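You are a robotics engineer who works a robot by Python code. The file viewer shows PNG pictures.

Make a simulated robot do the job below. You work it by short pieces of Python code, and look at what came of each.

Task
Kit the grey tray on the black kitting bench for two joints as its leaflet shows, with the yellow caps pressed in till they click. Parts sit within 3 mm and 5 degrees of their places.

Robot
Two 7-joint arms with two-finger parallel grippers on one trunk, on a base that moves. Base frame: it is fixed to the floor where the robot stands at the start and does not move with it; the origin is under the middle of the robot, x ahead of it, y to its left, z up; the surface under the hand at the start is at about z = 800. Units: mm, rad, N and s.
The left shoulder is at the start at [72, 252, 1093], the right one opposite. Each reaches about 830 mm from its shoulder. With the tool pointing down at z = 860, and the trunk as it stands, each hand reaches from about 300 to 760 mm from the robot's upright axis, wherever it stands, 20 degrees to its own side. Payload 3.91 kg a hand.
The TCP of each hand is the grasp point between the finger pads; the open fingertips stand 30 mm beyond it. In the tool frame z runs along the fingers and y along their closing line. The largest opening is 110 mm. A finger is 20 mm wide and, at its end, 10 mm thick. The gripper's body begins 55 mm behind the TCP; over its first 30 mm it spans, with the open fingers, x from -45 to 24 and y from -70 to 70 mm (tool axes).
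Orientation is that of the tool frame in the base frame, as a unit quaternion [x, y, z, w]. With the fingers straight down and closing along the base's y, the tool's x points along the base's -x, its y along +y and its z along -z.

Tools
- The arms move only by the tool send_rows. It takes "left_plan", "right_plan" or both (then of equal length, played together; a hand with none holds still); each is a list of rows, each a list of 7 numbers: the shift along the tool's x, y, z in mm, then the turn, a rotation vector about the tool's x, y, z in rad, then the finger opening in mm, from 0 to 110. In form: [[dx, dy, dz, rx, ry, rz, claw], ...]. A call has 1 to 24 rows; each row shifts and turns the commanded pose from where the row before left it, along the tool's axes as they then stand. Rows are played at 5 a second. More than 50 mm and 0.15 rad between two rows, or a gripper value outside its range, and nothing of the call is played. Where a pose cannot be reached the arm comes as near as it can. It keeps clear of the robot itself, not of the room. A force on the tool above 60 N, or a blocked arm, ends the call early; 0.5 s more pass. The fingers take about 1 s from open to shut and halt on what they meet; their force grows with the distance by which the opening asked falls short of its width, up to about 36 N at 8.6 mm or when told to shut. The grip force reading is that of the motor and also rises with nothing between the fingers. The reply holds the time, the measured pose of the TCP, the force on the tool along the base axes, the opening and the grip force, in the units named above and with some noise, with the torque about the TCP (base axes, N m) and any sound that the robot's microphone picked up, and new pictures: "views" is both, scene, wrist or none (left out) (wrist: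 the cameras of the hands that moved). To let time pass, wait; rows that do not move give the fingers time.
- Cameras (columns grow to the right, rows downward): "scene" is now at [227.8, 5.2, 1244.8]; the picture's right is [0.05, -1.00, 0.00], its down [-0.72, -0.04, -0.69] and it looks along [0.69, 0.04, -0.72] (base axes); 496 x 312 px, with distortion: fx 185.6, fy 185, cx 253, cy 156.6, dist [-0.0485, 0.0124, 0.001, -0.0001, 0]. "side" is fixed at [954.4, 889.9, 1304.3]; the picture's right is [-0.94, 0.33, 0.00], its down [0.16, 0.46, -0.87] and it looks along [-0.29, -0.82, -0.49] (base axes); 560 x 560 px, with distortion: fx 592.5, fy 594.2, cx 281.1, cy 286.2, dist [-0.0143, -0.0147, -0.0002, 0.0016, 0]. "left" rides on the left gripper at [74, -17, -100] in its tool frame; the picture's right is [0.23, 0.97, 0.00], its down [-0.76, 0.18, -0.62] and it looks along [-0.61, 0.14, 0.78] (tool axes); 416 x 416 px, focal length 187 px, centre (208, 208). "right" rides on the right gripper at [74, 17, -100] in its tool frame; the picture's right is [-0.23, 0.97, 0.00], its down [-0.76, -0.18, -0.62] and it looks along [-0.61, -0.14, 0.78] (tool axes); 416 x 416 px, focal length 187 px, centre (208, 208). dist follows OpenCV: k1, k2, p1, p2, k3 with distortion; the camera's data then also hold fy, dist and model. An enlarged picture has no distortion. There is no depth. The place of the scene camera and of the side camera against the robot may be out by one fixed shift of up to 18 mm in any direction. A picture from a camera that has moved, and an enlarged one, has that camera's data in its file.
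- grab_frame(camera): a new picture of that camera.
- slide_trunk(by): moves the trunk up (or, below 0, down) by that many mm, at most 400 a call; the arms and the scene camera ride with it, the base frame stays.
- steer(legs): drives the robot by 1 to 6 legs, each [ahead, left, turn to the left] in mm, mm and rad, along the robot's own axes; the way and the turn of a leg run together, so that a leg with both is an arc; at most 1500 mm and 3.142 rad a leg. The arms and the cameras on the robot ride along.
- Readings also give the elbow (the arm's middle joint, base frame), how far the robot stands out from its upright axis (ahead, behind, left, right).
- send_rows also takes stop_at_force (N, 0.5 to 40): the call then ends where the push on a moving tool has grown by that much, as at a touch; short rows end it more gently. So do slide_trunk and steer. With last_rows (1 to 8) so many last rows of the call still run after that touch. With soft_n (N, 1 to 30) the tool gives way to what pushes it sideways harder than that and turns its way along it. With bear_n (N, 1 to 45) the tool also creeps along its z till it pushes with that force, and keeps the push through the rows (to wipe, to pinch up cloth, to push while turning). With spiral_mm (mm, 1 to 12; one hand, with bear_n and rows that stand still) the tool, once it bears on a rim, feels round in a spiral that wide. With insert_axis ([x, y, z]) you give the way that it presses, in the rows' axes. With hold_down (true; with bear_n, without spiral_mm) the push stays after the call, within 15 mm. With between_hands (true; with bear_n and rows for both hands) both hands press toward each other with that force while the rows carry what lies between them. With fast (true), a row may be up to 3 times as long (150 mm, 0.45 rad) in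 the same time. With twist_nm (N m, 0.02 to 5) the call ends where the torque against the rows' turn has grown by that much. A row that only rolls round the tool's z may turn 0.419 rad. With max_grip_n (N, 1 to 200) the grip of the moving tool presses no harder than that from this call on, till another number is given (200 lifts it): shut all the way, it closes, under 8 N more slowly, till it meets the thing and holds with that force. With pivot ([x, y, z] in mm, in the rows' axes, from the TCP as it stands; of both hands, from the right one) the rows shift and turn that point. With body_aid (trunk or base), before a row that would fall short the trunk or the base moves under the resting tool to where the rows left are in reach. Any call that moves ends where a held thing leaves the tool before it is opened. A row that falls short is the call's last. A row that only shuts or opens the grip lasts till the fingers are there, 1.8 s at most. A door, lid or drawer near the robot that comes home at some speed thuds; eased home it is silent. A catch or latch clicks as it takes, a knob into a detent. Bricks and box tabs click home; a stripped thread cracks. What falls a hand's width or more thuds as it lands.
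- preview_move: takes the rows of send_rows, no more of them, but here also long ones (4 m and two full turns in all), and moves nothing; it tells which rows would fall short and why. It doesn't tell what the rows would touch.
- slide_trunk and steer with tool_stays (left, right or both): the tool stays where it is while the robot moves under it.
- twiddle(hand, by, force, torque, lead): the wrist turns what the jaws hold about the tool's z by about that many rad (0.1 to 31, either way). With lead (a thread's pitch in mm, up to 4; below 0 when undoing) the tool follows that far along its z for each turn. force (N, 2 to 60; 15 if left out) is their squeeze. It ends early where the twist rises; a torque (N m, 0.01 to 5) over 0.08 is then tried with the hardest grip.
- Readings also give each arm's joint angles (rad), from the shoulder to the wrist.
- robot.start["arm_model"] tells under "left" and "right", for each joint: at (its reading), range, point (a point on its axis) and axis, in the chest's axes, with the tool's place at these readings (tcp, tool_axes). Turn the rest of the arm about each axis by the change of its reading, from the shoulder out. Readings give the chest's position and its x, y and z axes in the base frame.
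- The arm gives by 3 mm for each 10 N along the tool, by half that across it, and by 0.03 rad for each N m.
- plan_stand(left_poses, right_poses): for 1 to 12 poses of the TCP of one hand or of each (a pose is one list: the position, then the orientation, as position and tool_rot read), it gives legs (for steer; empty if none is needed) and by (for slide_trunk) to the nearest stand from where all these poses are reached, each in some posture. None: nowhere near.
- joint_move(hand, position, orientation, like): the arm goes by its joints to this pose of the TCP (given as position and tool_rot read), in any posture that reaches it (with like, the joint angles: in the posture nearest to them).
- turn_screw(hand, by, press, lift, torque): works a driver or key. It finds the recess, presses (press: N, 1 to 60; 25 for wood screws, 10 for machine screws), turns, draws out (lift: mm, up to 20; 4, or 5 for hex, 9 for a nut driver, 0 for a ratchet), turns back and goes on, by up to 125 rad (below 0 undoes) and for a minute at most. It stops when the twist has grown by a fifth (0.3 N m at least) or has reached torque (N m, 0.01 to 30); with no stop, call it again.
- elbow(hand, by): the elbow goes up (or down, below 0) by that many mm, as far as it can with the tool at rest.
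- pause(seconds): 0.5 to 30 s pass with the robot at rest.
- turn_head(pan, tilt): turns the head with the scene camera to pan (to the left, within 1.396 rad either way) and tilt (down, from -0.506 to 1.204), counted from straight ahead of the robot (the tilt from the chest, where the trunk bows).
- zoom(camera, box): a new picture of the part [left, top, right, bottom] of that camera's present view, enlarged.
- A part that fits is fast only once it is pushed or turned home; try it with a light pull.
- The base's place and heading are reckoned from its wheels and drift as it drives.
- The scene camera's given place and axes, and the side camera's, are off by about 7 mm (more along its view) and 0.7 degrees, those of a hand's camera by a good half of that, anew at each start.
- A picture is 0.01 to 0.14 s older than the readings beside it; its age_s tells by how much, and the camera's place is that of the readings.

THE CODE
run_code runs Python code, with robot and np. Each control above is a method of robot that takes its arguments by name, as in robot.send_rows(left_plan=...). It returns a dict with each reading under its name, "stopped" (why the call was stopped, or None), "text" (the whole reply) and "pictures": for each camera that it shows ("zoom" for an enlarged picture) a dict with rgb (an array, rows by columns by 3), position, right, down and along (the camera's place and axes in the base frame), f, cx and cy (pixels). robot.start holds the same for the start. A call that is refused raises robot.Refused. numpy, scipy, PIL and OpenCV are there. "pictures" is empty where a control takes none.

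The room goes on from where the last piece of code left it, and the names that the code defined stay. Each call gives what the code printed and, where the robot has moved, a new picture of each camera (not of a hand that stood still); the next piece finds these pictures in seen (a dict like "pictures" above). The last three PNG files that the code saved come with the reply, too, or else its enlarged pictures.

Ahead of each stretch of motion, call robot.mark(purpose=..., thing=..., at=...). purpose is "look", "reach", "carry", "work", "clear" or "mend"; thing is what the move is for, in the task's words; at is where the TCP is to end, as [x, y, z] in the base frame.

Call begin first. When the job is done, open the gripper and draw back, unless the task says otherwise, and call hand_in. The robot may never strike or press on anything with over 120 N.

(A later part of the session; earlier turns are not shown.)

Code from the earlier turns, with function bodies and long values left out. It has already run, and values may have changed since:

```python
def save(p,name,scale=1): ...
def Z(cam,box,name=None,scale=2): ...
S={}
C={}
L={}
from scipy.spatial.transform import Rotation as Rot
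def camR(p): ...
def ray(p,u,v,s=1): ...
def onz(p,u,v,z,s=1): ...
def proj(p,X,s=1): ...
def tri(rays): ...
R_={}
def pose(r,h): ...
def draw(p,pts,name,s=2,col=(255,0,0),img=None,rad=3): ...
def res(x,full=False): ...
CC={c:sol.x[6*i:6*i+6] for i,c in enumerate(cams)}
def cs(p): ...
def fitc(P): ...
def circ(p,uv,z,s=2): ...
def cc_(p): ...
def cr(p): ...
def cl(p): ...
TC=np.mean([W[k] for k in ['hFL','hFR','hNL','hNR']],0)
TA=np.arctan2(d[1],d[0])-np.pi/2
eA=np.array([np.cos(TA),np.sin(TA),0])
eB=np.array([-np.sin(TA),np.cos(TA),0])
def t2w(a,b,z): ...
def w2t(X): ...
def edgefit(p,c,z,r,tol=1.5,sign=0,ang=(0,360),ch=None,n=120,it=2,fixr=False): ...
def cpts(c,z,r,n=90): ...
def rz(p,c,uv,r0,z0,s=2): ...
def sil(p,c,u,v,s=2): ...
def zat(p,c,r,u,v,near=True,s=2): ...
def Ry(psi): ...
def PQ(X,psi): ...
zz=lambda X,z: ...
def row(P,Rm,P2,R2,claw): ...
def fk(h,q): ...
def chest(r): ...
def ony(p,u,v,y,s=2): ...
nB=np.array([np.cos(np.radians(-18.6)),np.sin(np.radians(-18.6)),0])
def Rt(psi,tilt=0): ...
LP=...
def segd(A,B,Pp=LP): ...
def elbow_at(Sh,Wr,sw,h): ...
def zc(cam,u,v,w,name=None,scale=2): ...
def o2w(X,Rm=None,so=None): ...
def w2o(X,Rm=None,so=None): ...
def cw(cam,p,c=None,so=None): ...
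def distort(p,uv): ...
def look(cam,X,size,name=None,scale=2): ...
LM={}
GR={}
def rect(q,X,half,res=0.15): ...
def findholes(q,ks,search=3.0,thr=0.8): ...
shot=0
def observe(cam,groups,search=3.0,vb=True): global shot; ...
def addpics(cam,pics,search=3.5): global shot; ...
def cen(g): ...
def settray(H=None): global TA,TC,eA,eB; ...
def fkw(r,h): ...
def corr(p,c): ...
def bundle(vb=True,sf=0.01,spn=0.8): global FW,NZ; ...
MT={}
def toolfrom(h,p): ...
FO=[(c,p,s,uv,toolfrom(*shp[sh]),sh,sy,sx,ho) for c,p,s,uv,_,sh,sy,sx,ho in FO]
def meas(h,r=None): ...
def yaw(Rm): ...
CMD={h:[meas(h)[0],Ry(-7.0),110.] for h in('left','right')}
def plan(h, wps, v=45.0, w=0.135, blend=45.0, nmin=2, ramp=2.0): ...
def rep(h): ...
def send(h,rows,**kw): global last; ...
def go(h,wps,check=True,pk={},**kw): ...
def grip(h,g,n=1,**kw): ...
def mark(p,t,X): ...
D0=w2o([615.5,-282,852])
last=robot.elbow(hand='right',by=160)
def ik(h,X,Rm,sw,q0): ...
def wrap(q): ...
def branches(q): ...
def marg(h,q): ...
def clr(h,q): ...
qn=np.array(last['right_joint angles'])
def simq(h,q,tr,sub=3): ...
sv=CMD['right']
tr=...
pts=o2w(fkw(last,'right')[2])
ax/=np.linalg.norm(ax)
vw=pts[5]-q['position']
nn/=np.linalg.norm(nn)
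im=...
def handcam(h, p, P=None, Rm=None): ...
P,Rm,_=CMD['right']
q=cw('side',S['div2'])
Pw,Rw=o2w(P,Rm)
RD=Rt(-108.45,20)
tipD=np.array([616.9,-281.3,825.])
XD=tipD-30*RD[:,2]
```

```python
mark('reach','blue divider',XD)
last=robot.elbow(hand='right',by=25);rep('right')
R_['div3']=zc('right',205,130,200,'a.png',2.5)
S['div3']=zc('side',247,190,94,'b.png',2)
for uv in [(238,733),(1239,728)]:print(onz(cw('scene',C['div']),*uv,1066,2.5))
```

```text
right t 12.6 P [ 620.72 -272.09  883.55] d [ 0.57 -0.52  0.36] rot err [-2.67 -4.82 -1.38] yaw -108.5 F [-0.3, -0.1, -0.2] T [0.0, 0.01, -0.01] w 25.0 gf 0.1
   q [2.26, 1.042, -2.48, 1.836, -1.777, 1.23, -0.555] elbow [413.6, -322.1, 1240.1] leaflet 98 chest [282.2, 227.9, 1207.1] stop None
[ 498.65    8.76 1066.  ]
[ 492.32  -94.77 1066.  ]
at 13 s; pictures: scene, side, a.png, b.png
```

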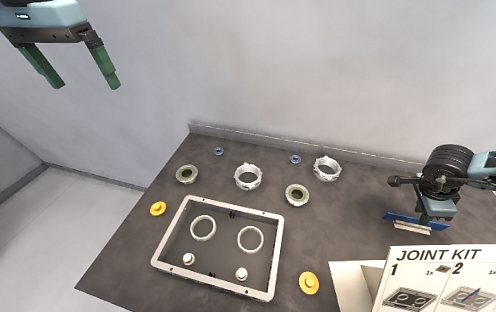

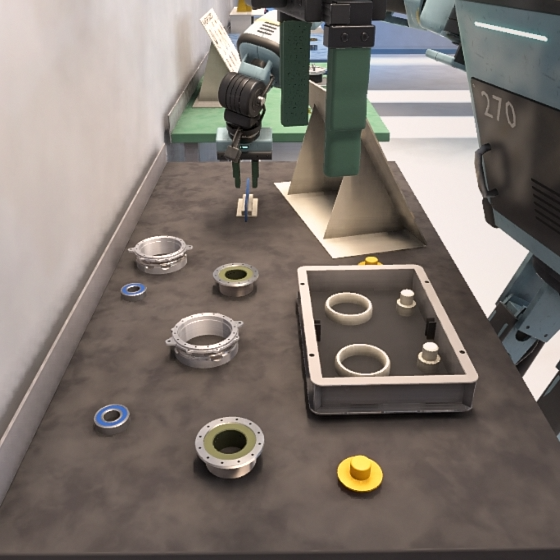

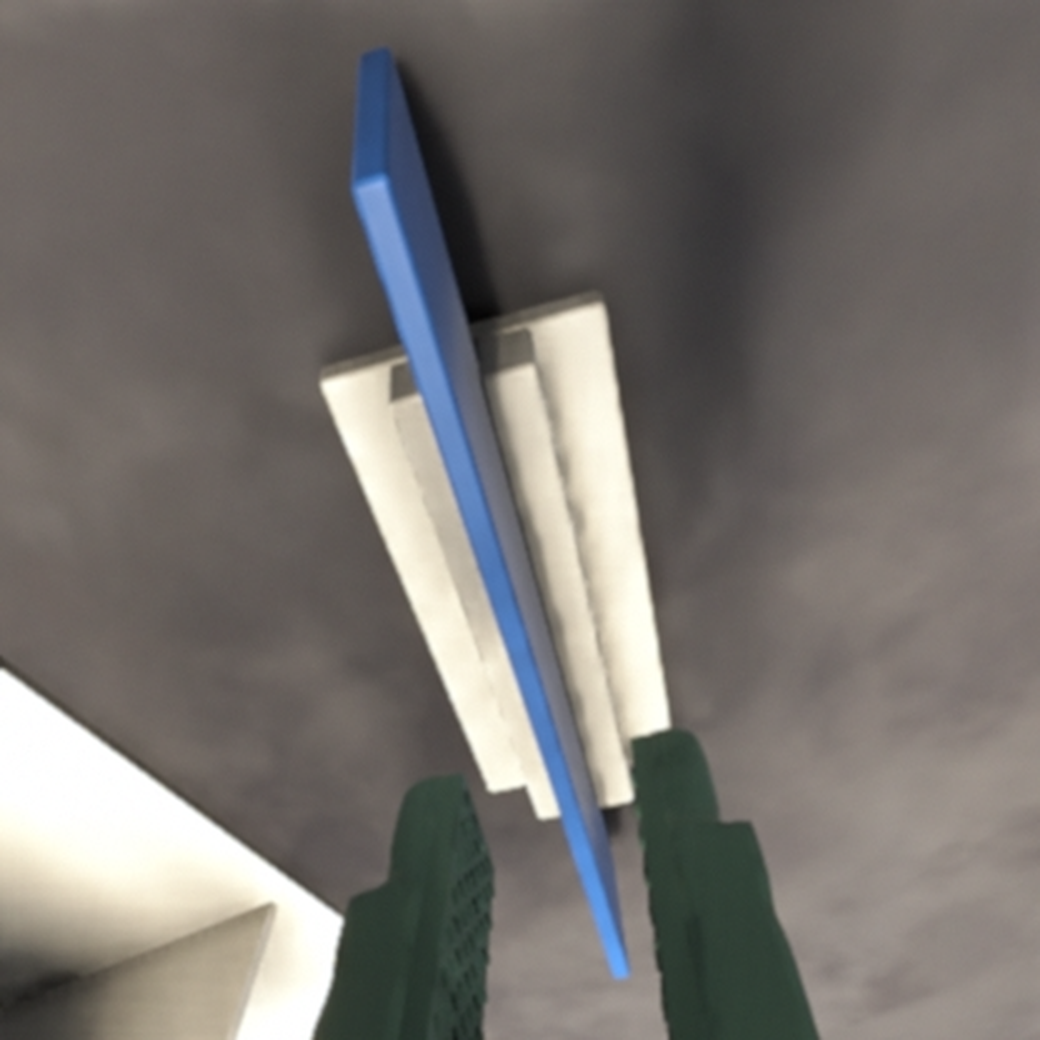

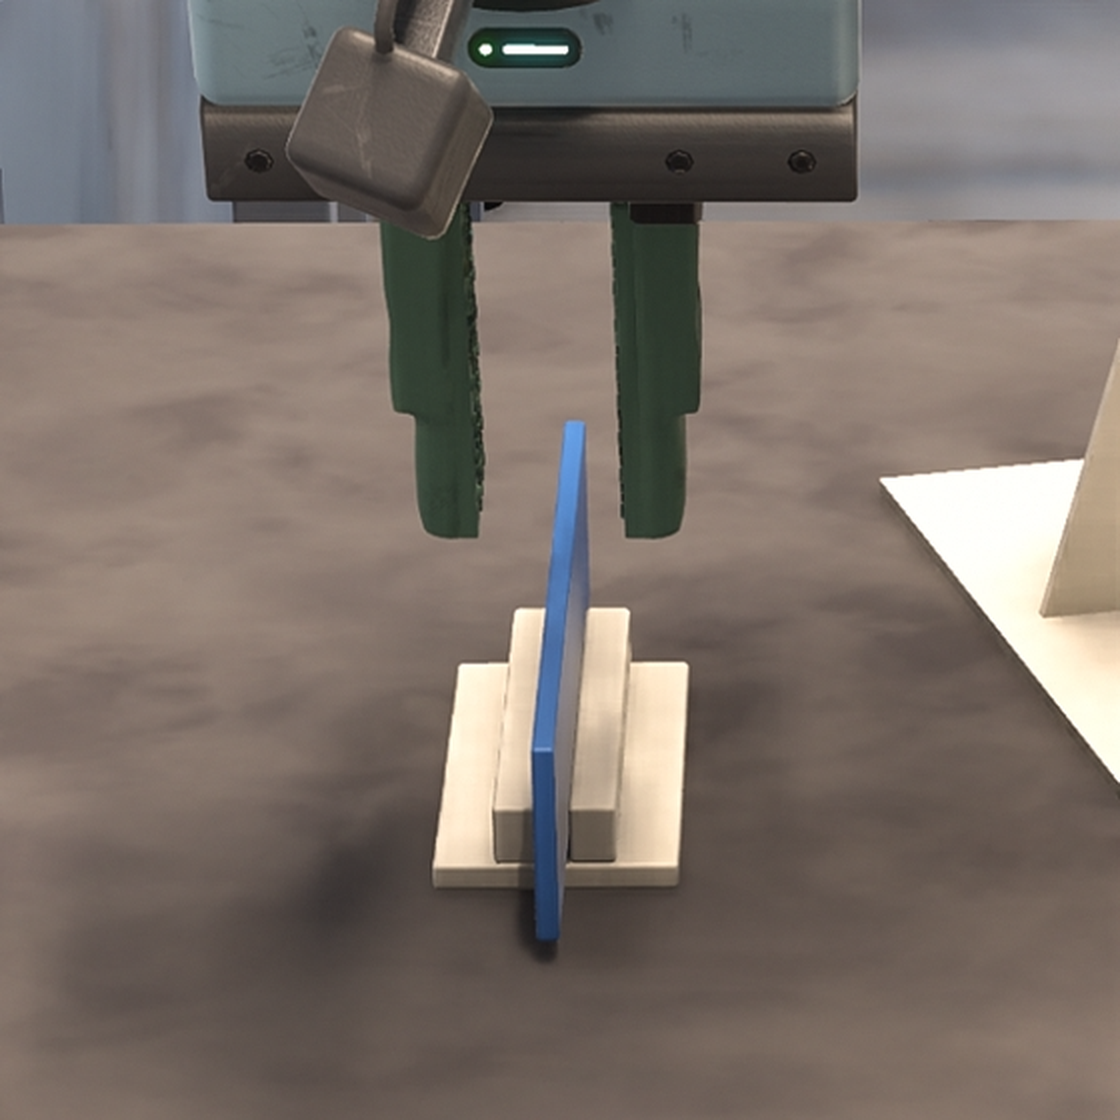

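```python
q=handcam('right',R_['div3']);a=onz(q,369,183,841.6,2.5);b=onz(q,621,977,841.6,2.5);print(a,b,(a+b)/2,np.linalg.norm(a-b),onz(q,376,51,806.6,2.5))
XD=XD-1.0*nB
mark('reach','blue divider',XD)
if go('right',[(XD,RD,18)],pk=dict(v=20)):
    grip('right',0,2)
R_['div4']=zc('right',205,140,200,'a.png',2.5)
S['div4']=zc('side',247,190,94,'b.png',2)
```

```text
[ 641.86 -202.75  841.6 ] [ 590.37 -358.71  841.6 ] [ 616.12 -280.73  841.6 ] 164.23769812638622 [ 641.99 -202.6   806.6 ]
right t 13.9 P [ 620.16 -271.48  853.  ] d [ 0.96 -0.24 -0.19] rot err [-2.9  -2.74 -2.66] yaw -108.6 F [-0.1, 0.3, 0.1] T [-0.02, -0.01, 0.01] w 19.3 gf 0.1
   q [2.101, 1.056, -2.356, 1.794, -1.845, 1.234, -0.546] elbow [416.7, -323.5, 1213.5] leaflet 77 chest [282.2, 228.0, 1206.6] stop None
    ["right joints allow a turn about the tool's z of: [3.491, -2.443]"]
right t 14.6 P [ 619.93 -271.86  852.79] d [ 0.73 -0.61 -0.4 ] rot err [-3.12 -1.71 -4.14] yaw -108.7 F [-0.6, 0.3, -0.3] T [0.0, 0.0, 0.03] w 2.5 gf 36.0
   q [2.101, 1.056, -2.358, 1.792, -1.843, 1.234, -0.546] elbow [416.7, -323.2, 1212.2] leaflet 77 chest [282.2, 228.0, 1206.6] stop None
    ["right joints allow a turn about the tool's z of: [3.491, -2.443]"]
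at 15 s; pictures: scene, right, side, a.png, b.png
```

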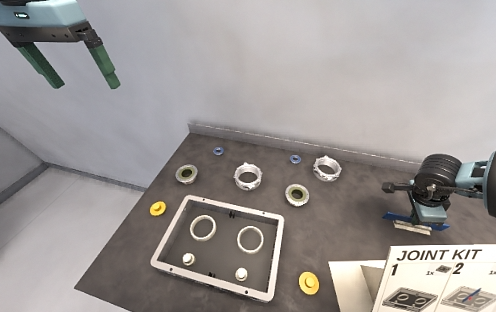

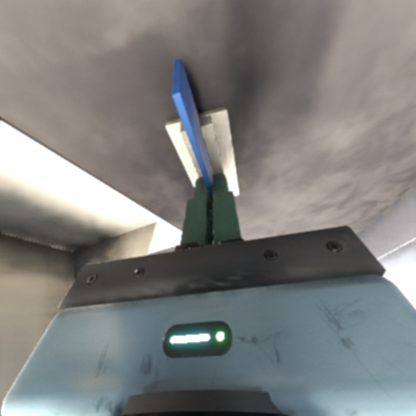

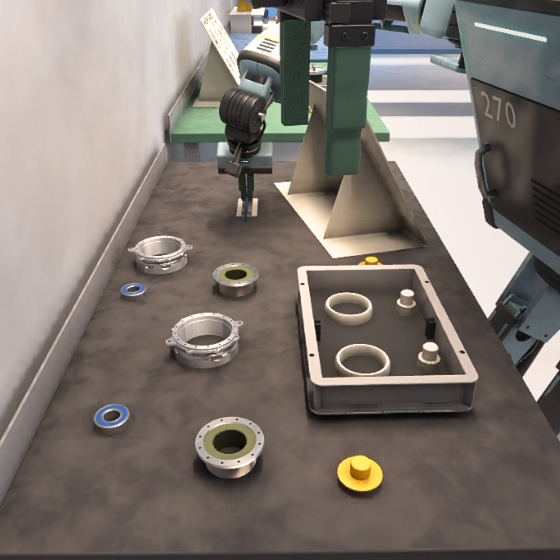

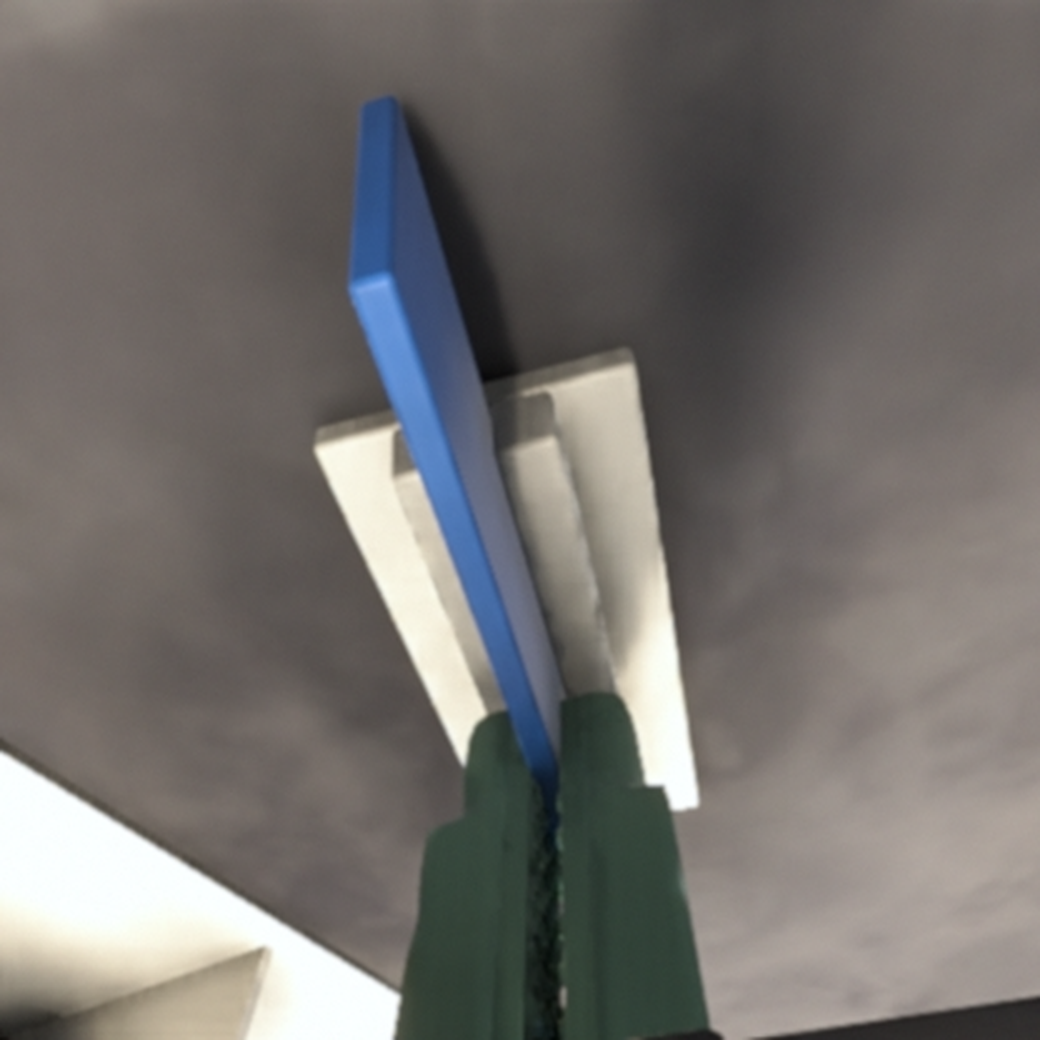

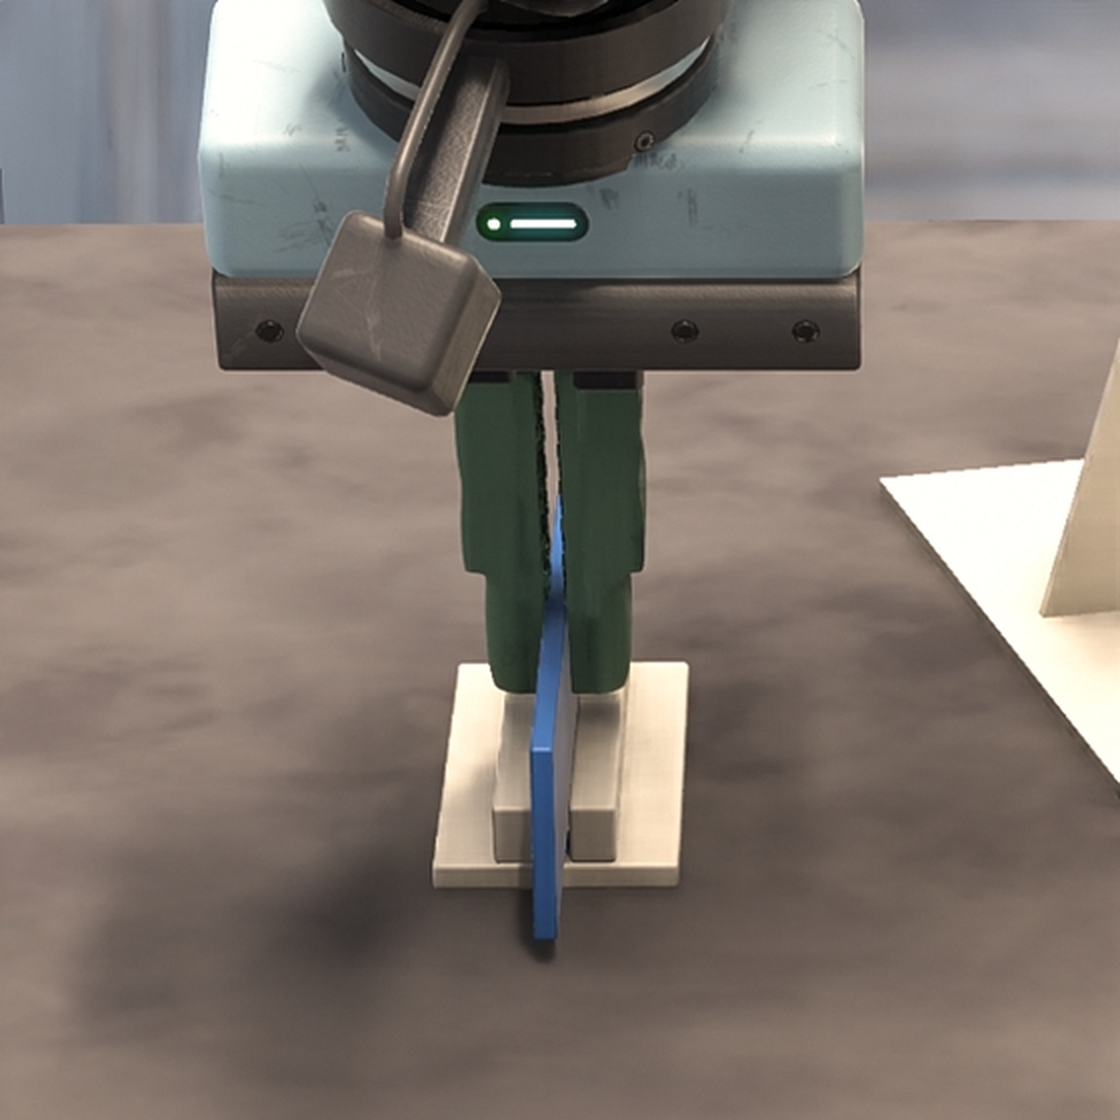

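```python
def handpts(h,P,Rm):
    sg=1 if h=='right' else -1
    pts=[(x,y,z) for x in(-45,0,24) for y in(-70,-35,0,35,70) for z in(-55,-85,-110)]+[(85+dx,20*sg+dy,-112+dz) for dx in(-20,20) for dy in(-20,20) for dz in(-22,20)]+[(0,y,z) for y in(-65,0,65) for z in(30,0)]+[(62*np.cos(t),62*np.sin(t),z) for t in np.linspace(0,6.28,12) for z in(-160,-190,-220)]
    return P+np.array(pts,float)@Rm.T
from scipy.spatial import cKDTree
KD=cKDTree(LP)
def audit(h,wps,**pk):
    rows,tr=plan(h,wps,**pk);Q=simq(h,last[h+'_joint angles'],tr)
    hp=[handpts(h,P,Rm) for P,Rm,_ in tr]
    print('rows',len(rows),'hand-leaflet',int(min(KD.query(p)[0].min() for p in hp)),'max a',int(max((p@nB).max() for p in hp)),'arm-leaflet',min(clr(h,q)[0] for q in Q[1:]),'joint margin',round(min(marg(h,q) for q in Q),2),'end q',Q[-1])
    return rows,tr
PSI=np.degrees(TA)+0.04
RP=Rt(PSI,20);XP=w2o(t2w(0,0,884))-30*RP[:,2]
wps=[(XD+[0,0,50],RD,None),(XD+[20,30,115],Rt(-100,20),None),((675,20,975),Rt(-60,20),None),(XP+[12,-20,45],RP,None),(XP,RP,None)]
audit('right',wps,blend=30)
mark('carry','blue divider',XP-[0,0,45])
go('right',wps,pk=dict(blend=30))
R_['div5']=zc('right',205,140,200,'a.png',2.5)
S['d5']=zc('side',375,310,160,'b.png',2)
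C['d5']=look('scene',t2w(0,0,850),220,'c.png',2.5)
```

```text
rows 18 hand-leaflet 83 max a 752 arm-leaflet 96 joint margin 0.17 end q [ 2.05 -0.24 -2.    1.85 -1.84  1.32 -0.8 ]
right t 18.7 P [589.46 286.76 911.42] d [ 0.12 -0.21 -0.77] rot err [ 1.67 -0.9  -0.43] yaw -17.3 F [-0.6, 0.2, -1.0] T [-0.06, -0.02, 0.0] w 2.5 gf 36.6
   q [1.967, -0.201, -1.95, 1.85, -1.904, 1.405, -0.833] elbow [599.6, 28.1, 1207.6] leaflet 140 chest [281.1, 228.5, 1208.0] stop None
    ["right joints allow a turn about the tool's z of: [4.189, -1.396]"]
at 19 s; pictures: scene, right, side, a.png, b.png, c.png
```

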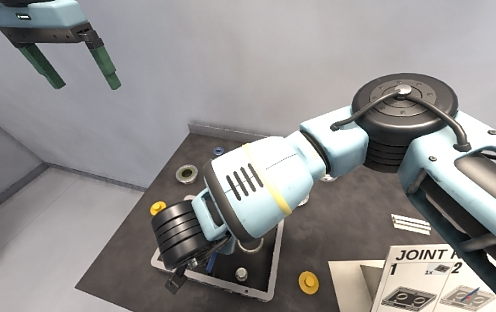

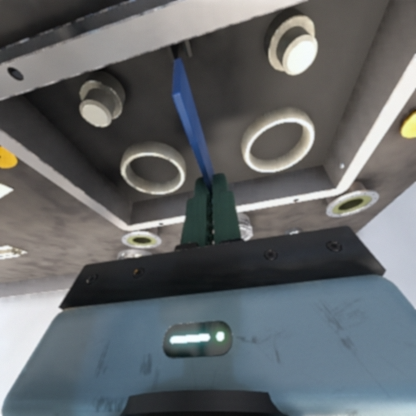

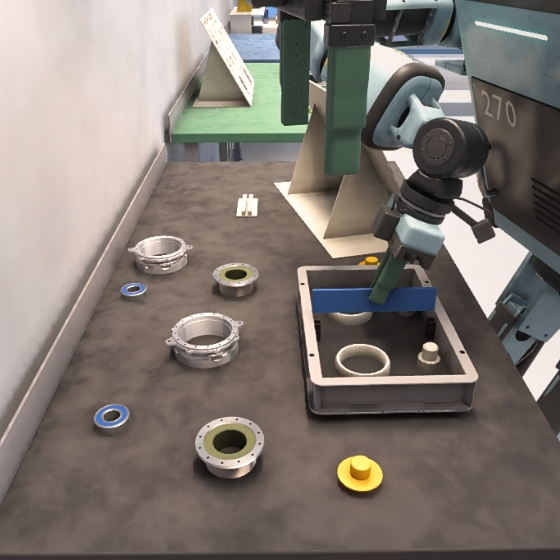

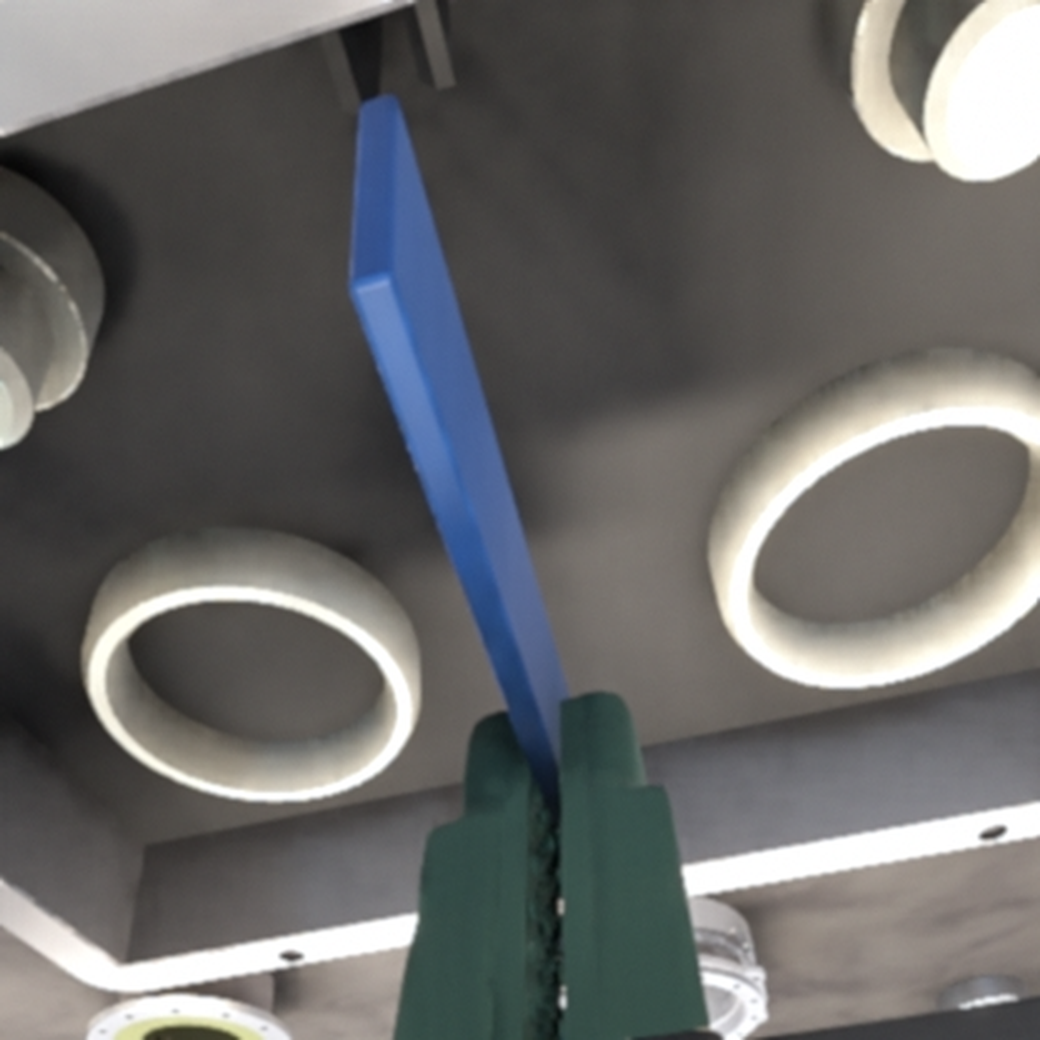

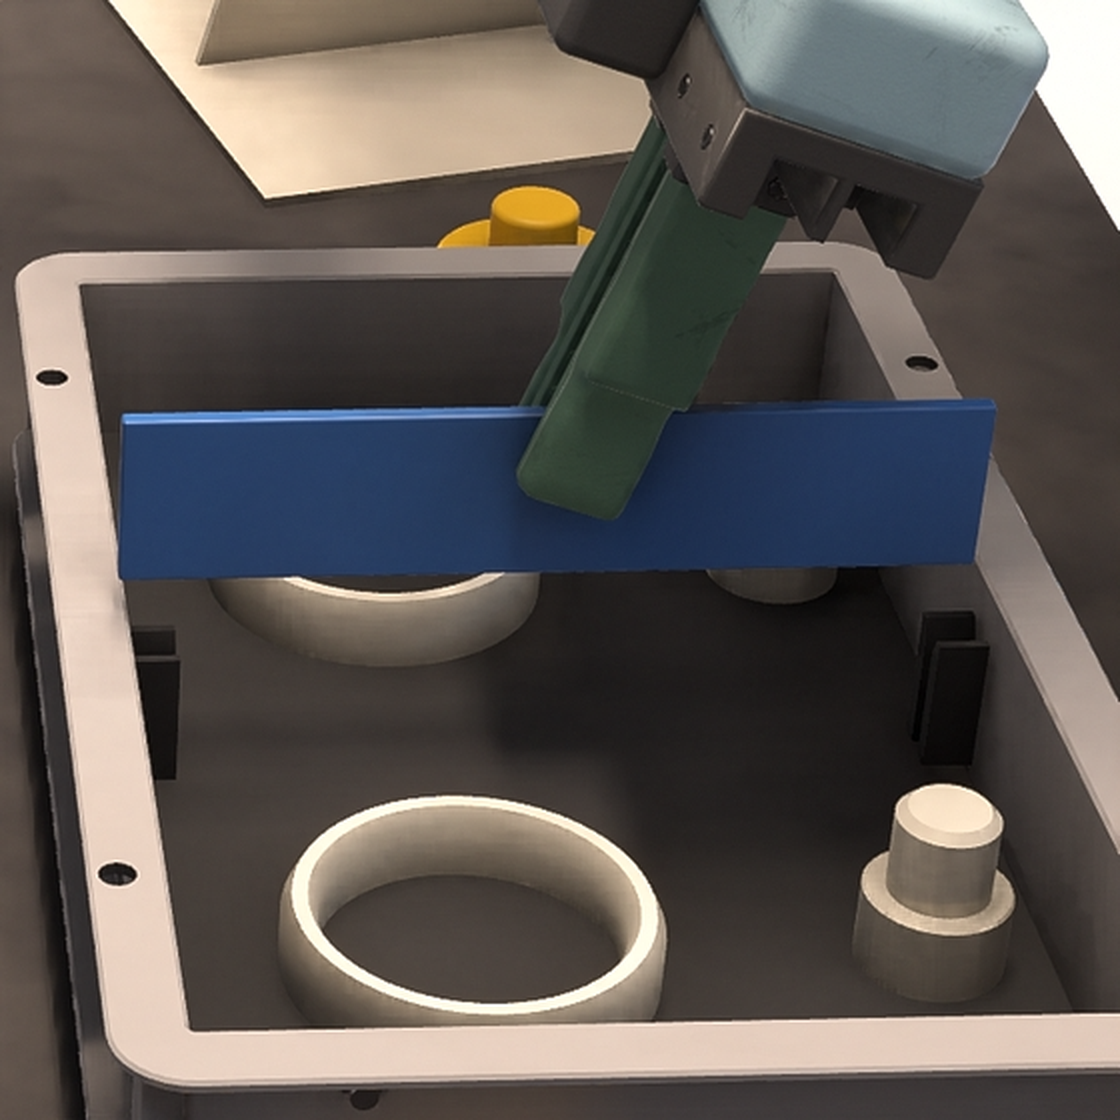

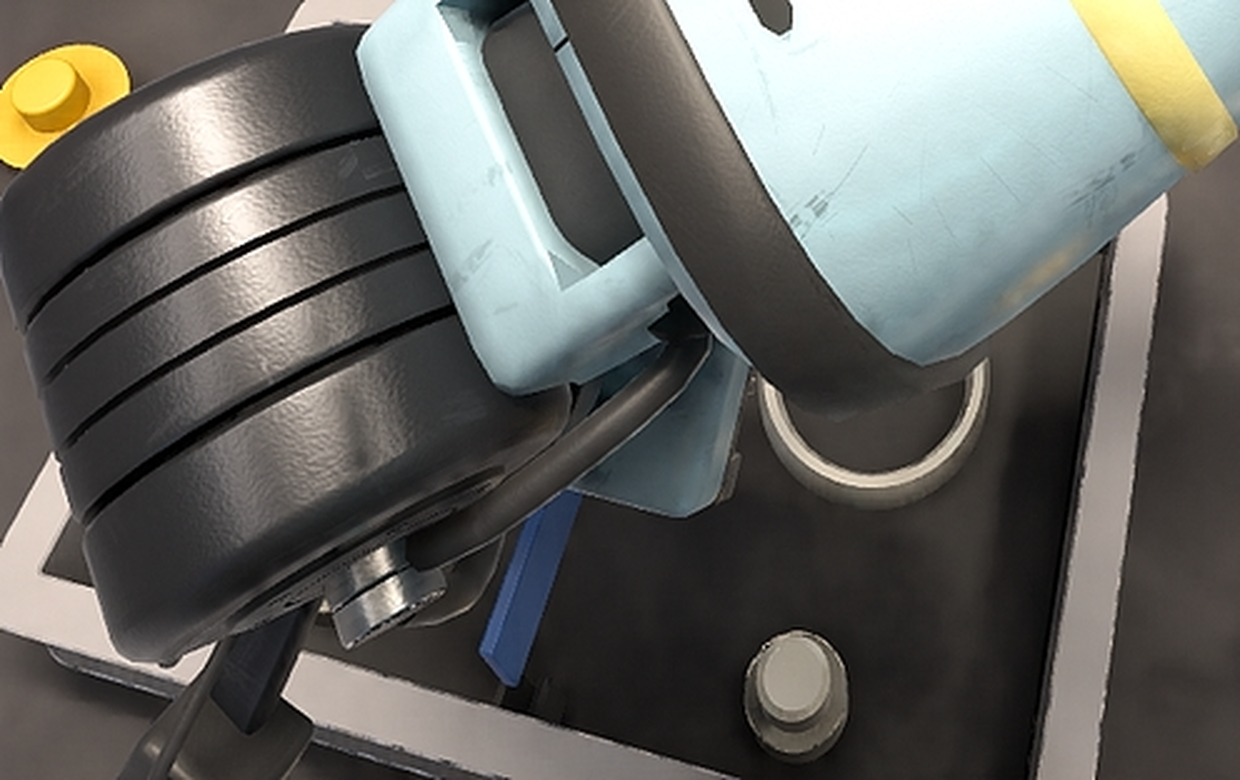

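```python
observe('right',['tray','hub1','hub2'],4);shH=shot
pp={k:v for k,v in R_['div3'].items() if k!='rgb'}
for uv,sy in[((464,776),-1),((632,739),1)]:FO.append(('right',pp,1,np.array(uv)/2.5,toolfrom('right',pp),shH,sy,1,13.0))
bundle()
def cwn(cam,p,sh):
    q=cw(cam,p);e=NZ[sh];dR=Rot.from_rotvec(e[3:]).as_matrix();piv=q['position']+(125*q['along'] if cam!='scene' else 0);R2=dR@camR(q);q['position']=piv+dR@(q['position']-piv)+e[:3];q['right'],q['down'],q['along']=R2.T;return q
qs=cw('side',S['d5']);qh=cwn('right',R_['div5'],shH);qc=cw('scene',C['d5'])
X,e=tri([ray(qs,993,403,2),ray(qh,371,284,2.5),ray(qc,484,651,2.5)]);print('top near',w2t(X),e)
X,e=tri([ray(qs,993,403,2),ray(qh,371,284,2.5)]);print('top near',w2t(X),e);zt=X[2]
X,e=tri([ray(qs,973,559,2),ray(qh,378,100,2.5)]);print('bot near',w2t(X),e);zb=X[2]
print('far top',w2t(onz(qs,123,418,zt,2)),'far bot',w2t(onz(qs,119,575,zb,2)))
for uv in[(80,284),(833,270),(190,1030)]:print('corner',w2t(onz(qs,*uv,LM['hFL'][2],2)))
for uv in[(936,645),(922,612),(989,643),(180,657),(175,626)]:print('slot',w2t(onz(qs,*uv,848.3,2)))
print('slot hand',w2t(onz(qh,445,88,848.3,2.5)),w2t(onz(qh,353,109,848.3,2.5)))
```

```text
right hFL 1 [-1.51  1.45] [0. 0.]
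right hFR 1 [-1.03  3.23] [0. 0.]
right hNR 1 [0.84 2.2 ] [0. 0.]
right hub1_0 12 [-2.54  0.89] [0.3 0.2]
cost 37.774182163226016
scene 2 60 0.09 [-0.54 -0.23  0.47] [-0.09 -0.46 -0.04]
right 4 38 0.08 [ 0.27  0.58 -1.12] [-1.5   2.3  -0.02]
left 5 28 0.14 [-0.38  0.   -1.89] [1.01 2.86 0.71]
scene 6 50 0.21 [ 0.18  0.1  -0.01] [-0.15  0.64 -0.16]
left 7 5 0.43 [ 0.63 -1.52  0.52] [-0.95 -0.88 -0.45]
right 8 2 0.13 [-0.56  0.24 -1.48] [0.81 0.54 0.77]
scene 12 60 0.13 [-0.11 -0.3  -0.34] [ 0.2  -0.09 -0.06]
right 13 55 0.11 [-0.24  1.23  2.37] [ 0.8  -0.88  0.58]
left 14 27 0.08 [0.97 0.07 0.8 ] [-0.22 -1.73  0.87]
right 15 15 0.08 [-0.51 -0.86  0.85] [-0.82 -0.77 -0.59]
side [5.43 8.2  4.12] [-0.11 -0.06 -0.03] -0.09
scene [-3.14 12.14  8.89] [-0.76  0.17 -0.32] -0.21
left [ 0.41  1.72 -2.86] [-0.05 -0.06 -0.14] 0.01
right [-2.35 -1.5  -5.97] [ 0.61 -0.55 -0.23] -0.17
stand 1 [-0.68 -3.56] -0.045672507617002825
finger [ 9.45 30.02]
h1 [822.16 202.77 832.75]
h2 [838.18 -88.28 832.77]
hub1 [844.06 418.57 828.78]
hub2 [735.14  48.28 828.78]
tray [598.85 280.86 857.74]
tray [598.85 280.86   0.  ] -17.338894652462425
top near [-80.97  -0.01 899.55] [0.1, 0.1, 0.2]
top near [-80.87  -0.12 899.46] [0.0, 0.0]
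bot near [-81.34   0.07 864.22] [0.1, 0.1]
far top [ 87.53   0.18 899.46] far bot [ 87.43   0.6  864.22]
corner [  85.55 -133.09  857.74]
corner [ -85.24 -134.21  857.74]
corner [ 85.81 134.93 857.74]
slot [-74.44   6.57 848.3 ]
slot [-74.67  -5.55 848.3 ]
slot [-85.11   6.2  848.3 ]
slot [ 75.4    5.96 848.3 ]
slot [ 75.37  -5.32 848.3 ]
slot hand [-75.34   5.58 848.3 ] [-76.02  -5.25 848.3 ]
at 19 s; pictures: 248_zoom.png, 250_zoom.png, 252_zoom.png
```

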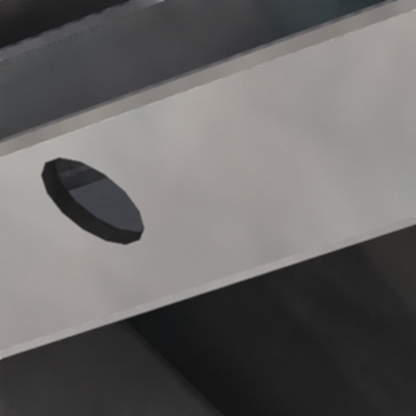

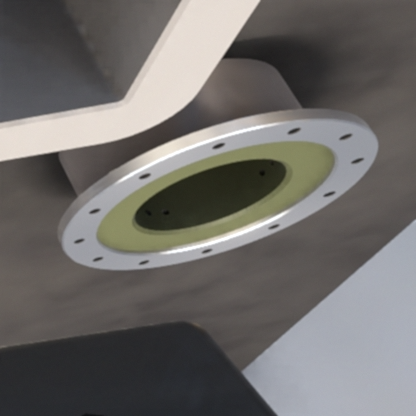

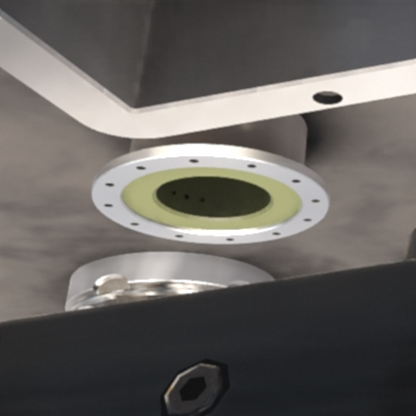

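```python
XP2=CMD['right'][0]-3.0*eA+0.1*eB
mark('carry','blue divider',XP2-[0,0,45])
go('right',[(XP2-[0,0,4.5],None,None)])
S['d6']=zc('side',375,310,160,'a.png',2)
q=cw('side',S['d6']);print(proj(q,[t2w(-84.1,1.7,859.7),t2w(84.5,1.7,859.7),t2w(-84.1,0,895),t2w(84.5,0,895)],2))
```

```text
right t 19.3 P [587.57 287.05 907.61] d [ 1.07 -0.91 -0.08] rot err [ 1.42 -2.25 -2.89] yaw -17.4 F [-0.5, -0.3, -0.8] T [0.0, -0.02, 0.05] w 2.5 gf 36.1
   q [1.96, -0.206, -1.957, 1.85, -1.911, 1.405, -0.822] elbow [597.4, 33.4, 1204.9] leaflet 138 chest [281.1, 228.6, 1208.0] stop None
    ["right joints allow a turn about the tool's z of: [4.189, -1.222]"]
[[ 985.43  582.17]
 [ 133.72  597.25]
 [1006.61  422.99]
 [ 138.03  437.4 ]]
at 19 s; pictures: scene, right, side, a.png
```

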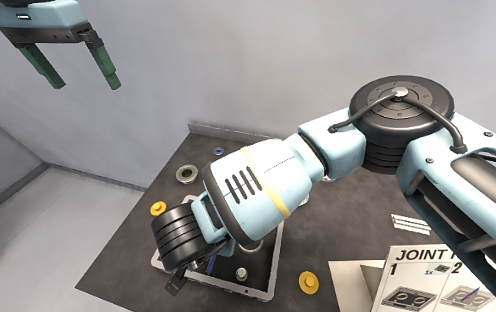

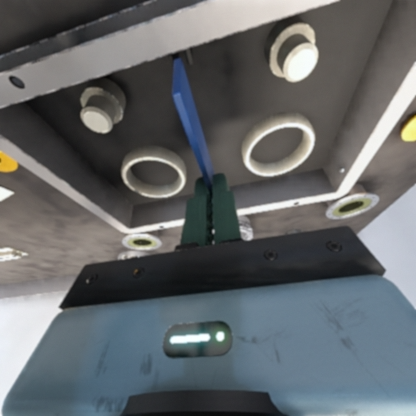

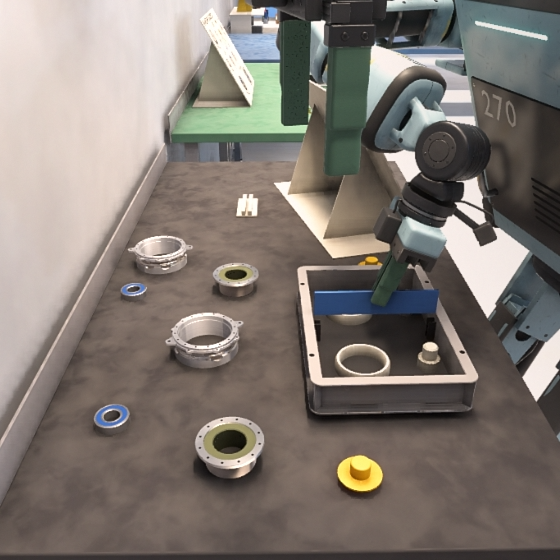

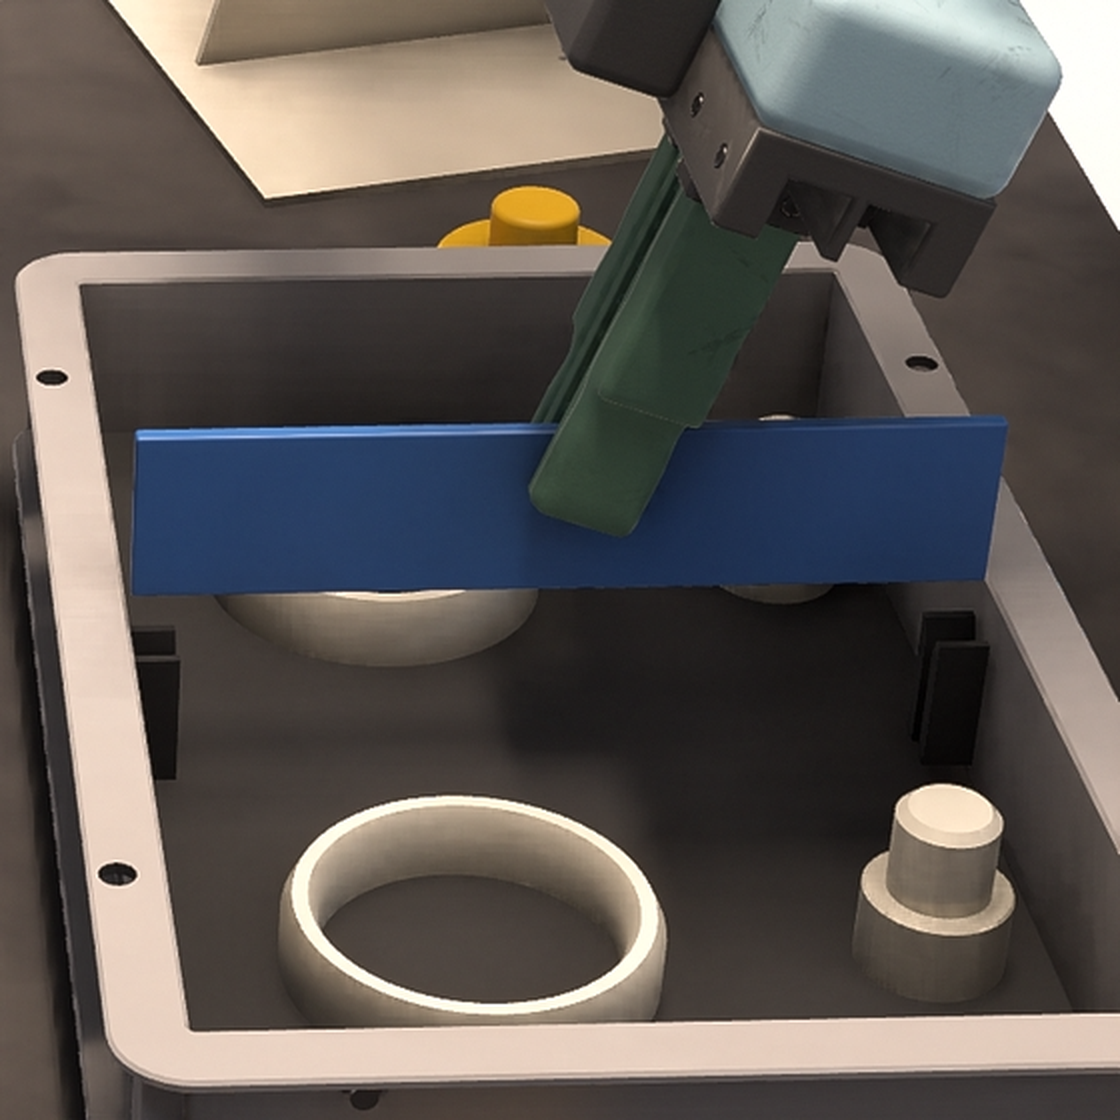

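```python
X=CMD['right'][0]-0.15*eA-[0,0,43]
mark('carry','blue divider',X)
go('right',[(X,None,None)],pk=dict(v=5,ramp=0),stop_at_force=4)
S['d7']=zc('side',375,320,160,'a.png',2)
R_['d7']=zc('right',190,100,160,'b.png',2)
```

```text
right t 21.9 P [588.51 287.67 867.87] d [0. 0. 0.] rot err [ 1.39 -3.04 -2.29] yaw -17.4 F [-0.7, -0.2, -0.2] T [0.0, -0.02, -0.01] w 2.5 gf 36.3
   q [1.888, -0.23, -2.035, 1.794, -1.983, 1.36, -0.81] elbow [598.1, 38.8, 1181.9] leaflet 121 chest [281.0, 228.5, 1208.0] stop stopped in row 9 (right hand): the force on the tool changed by as much as was asked; the commanded pose now lies on the row's line, as far along as the tool got
    ["right joints allow a turn about the tool's z of: [4.363, -0.873]", "stopped in row 9 (right hand): the force on the tool changed by as much as was asked; the commanded pose now lies on the row's line, as far along as the tool got"]
at 22 s; pictures: scene, right, side, a.png, b.png
```

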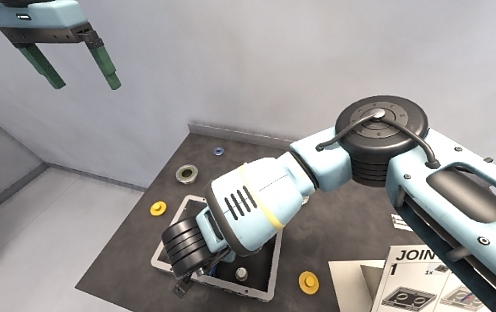

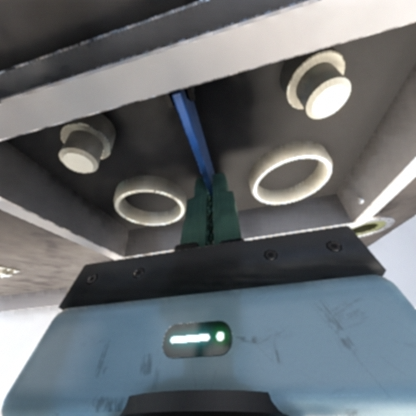

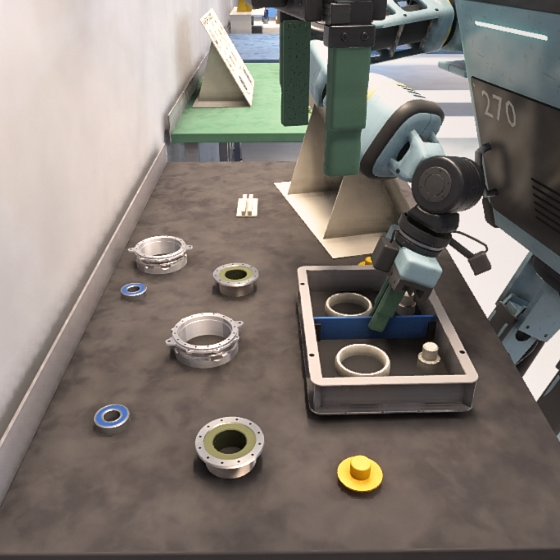

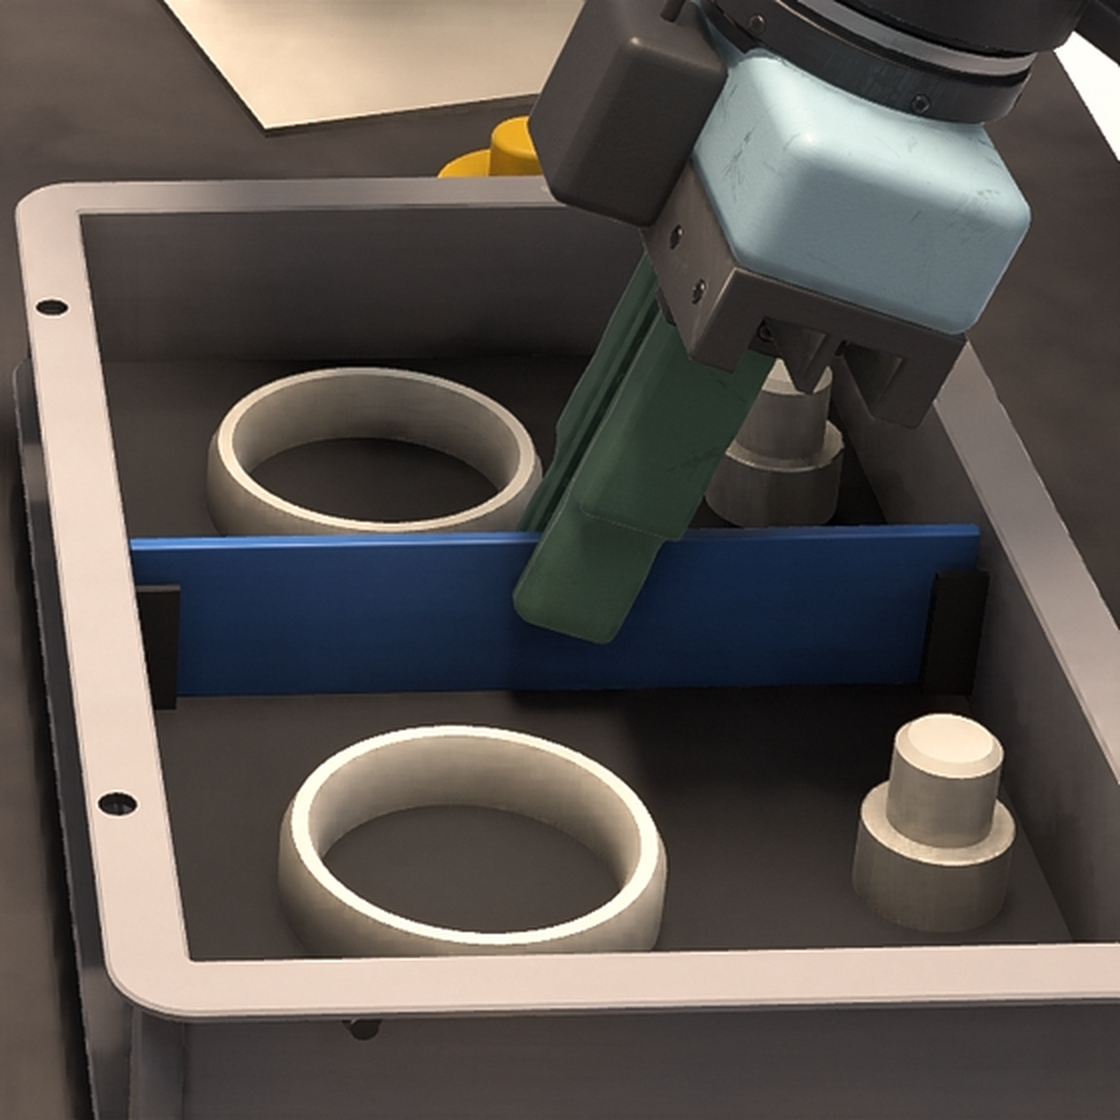

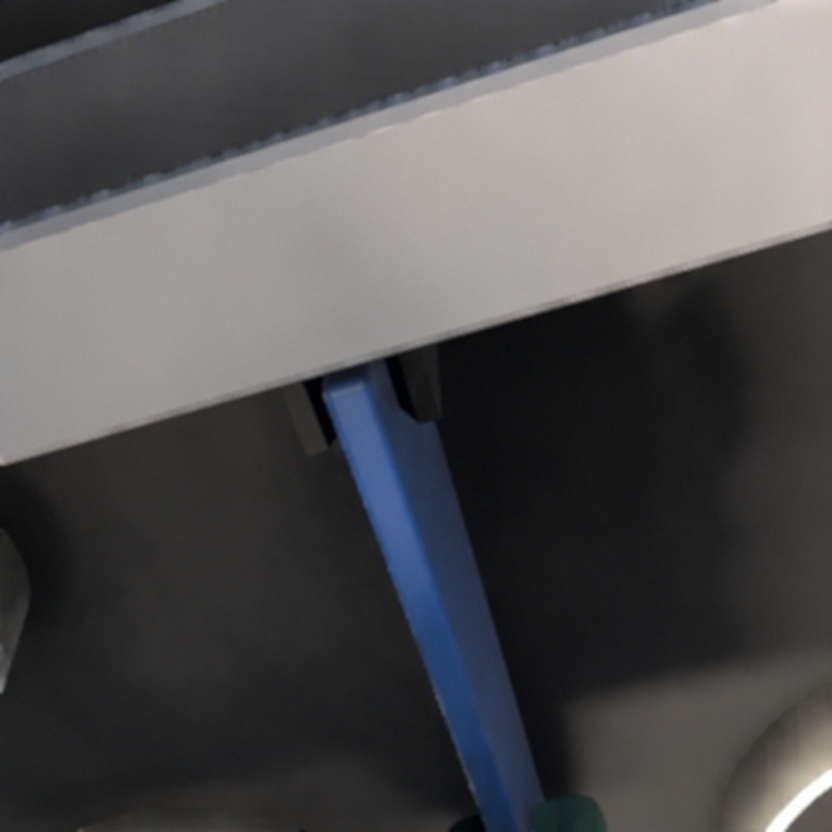

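```python
CMD['right'][0]=zz(X,867.9);CMD['right'][1]=RP
def onb(q,u,v,b,s=2):
    o,d=ray(q,u,v,s);return w2t(o+d*(b-(o-TC)@eB)/(d@eB))
q=cw('side',S['d7']);print(onb(q,978,529,0.3),onb(q,135,543,0.3))
def lugang(nm,a,b):
    z=cen(nm)[2]-3.2;q=cw('side',S[nm]);A=onz(q,*a,z,2);B=onz(q,*b,z,2);print(nm,(A+B)/2,cen(nm));return np.degrees(np.arctan2(*(B-A)[1::-1]))
A1=lugang('h1',(978,358),(151,573));A2=lugang('h2',(908,380),(219,412));print(A1,A2,np.degrees(TA))
for nm in('hub1','hub2','h1','h2'):
    c=cen(nm);print(nm,np.sort([np.degrees(np.arctan2(*(LM[k]-c)[1::-1]))%360 for k in LM if GR[k][0]==nm]))
for nm,uvs in[('hub1',[(419,455),(385,490),(366,530),(683,428),(723,456),(749,492)]),('hub2',[(468,490),(500,479),(536,472)])]:
    c=cen(nm);q=cw('side',S[nm])
    for uv in uvs:
        z=zat(q,c,18.4,*uv,False);Y=onz(q,*uv,z,2)-c;print(nm,z,np.degrees(np.arctan2(Y[1],Y[0]))%360)
L['wall']=zc('left',270,170,160,'a.png',2.5)
```

```text
[-83.61   0.3  854.85] [ 84.01   0.3  855.09]
h1 [822.18 202.59 829.55] [822.16 202.77 832.75]
h2 [838.22 -88.6  829.57] [838.18 -88.28 832.77]
6.88863580591341 -13.037517912824685 -17.338894652462425
hub1 [  1.24  31.24  61.23  91.24 121.21 151.22 181.2  211.21 241.25 271.26 301.22 331.22]
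hub2 [ 23.49  53.45  83.43 113.4  143.39 173.36 203.38 233.45 263.45 293.37 323.42 353.44]
h1 [ 14.86  37.38  59.86  82.35 104.81 127.32 149.81 172.25 194.78 217.34 239.84 262.34 284.86 307.32 329.84 352.34]
h2 [ 17.36  39.95  62.39  84.88 107.33 129.85 152.4  174.85 197.33 219.94 242.4  264.9  287.38 309.86 332.4  354.84]
hub1 820.46 302.15225936771844
hub1 820.61 319.2895010007611
hub1 820.84 336.64683122867064
hub1 820.31 216.5837860699983
hub1 820.29 199.56473202598724
hub1 820.14 182.99803443594453
hub2 820.67 298.94050991369113
hub2 820.54 281.6112252271803
hub2 820.57 264.78734350470774
at 22 s; pictures: a.png
```

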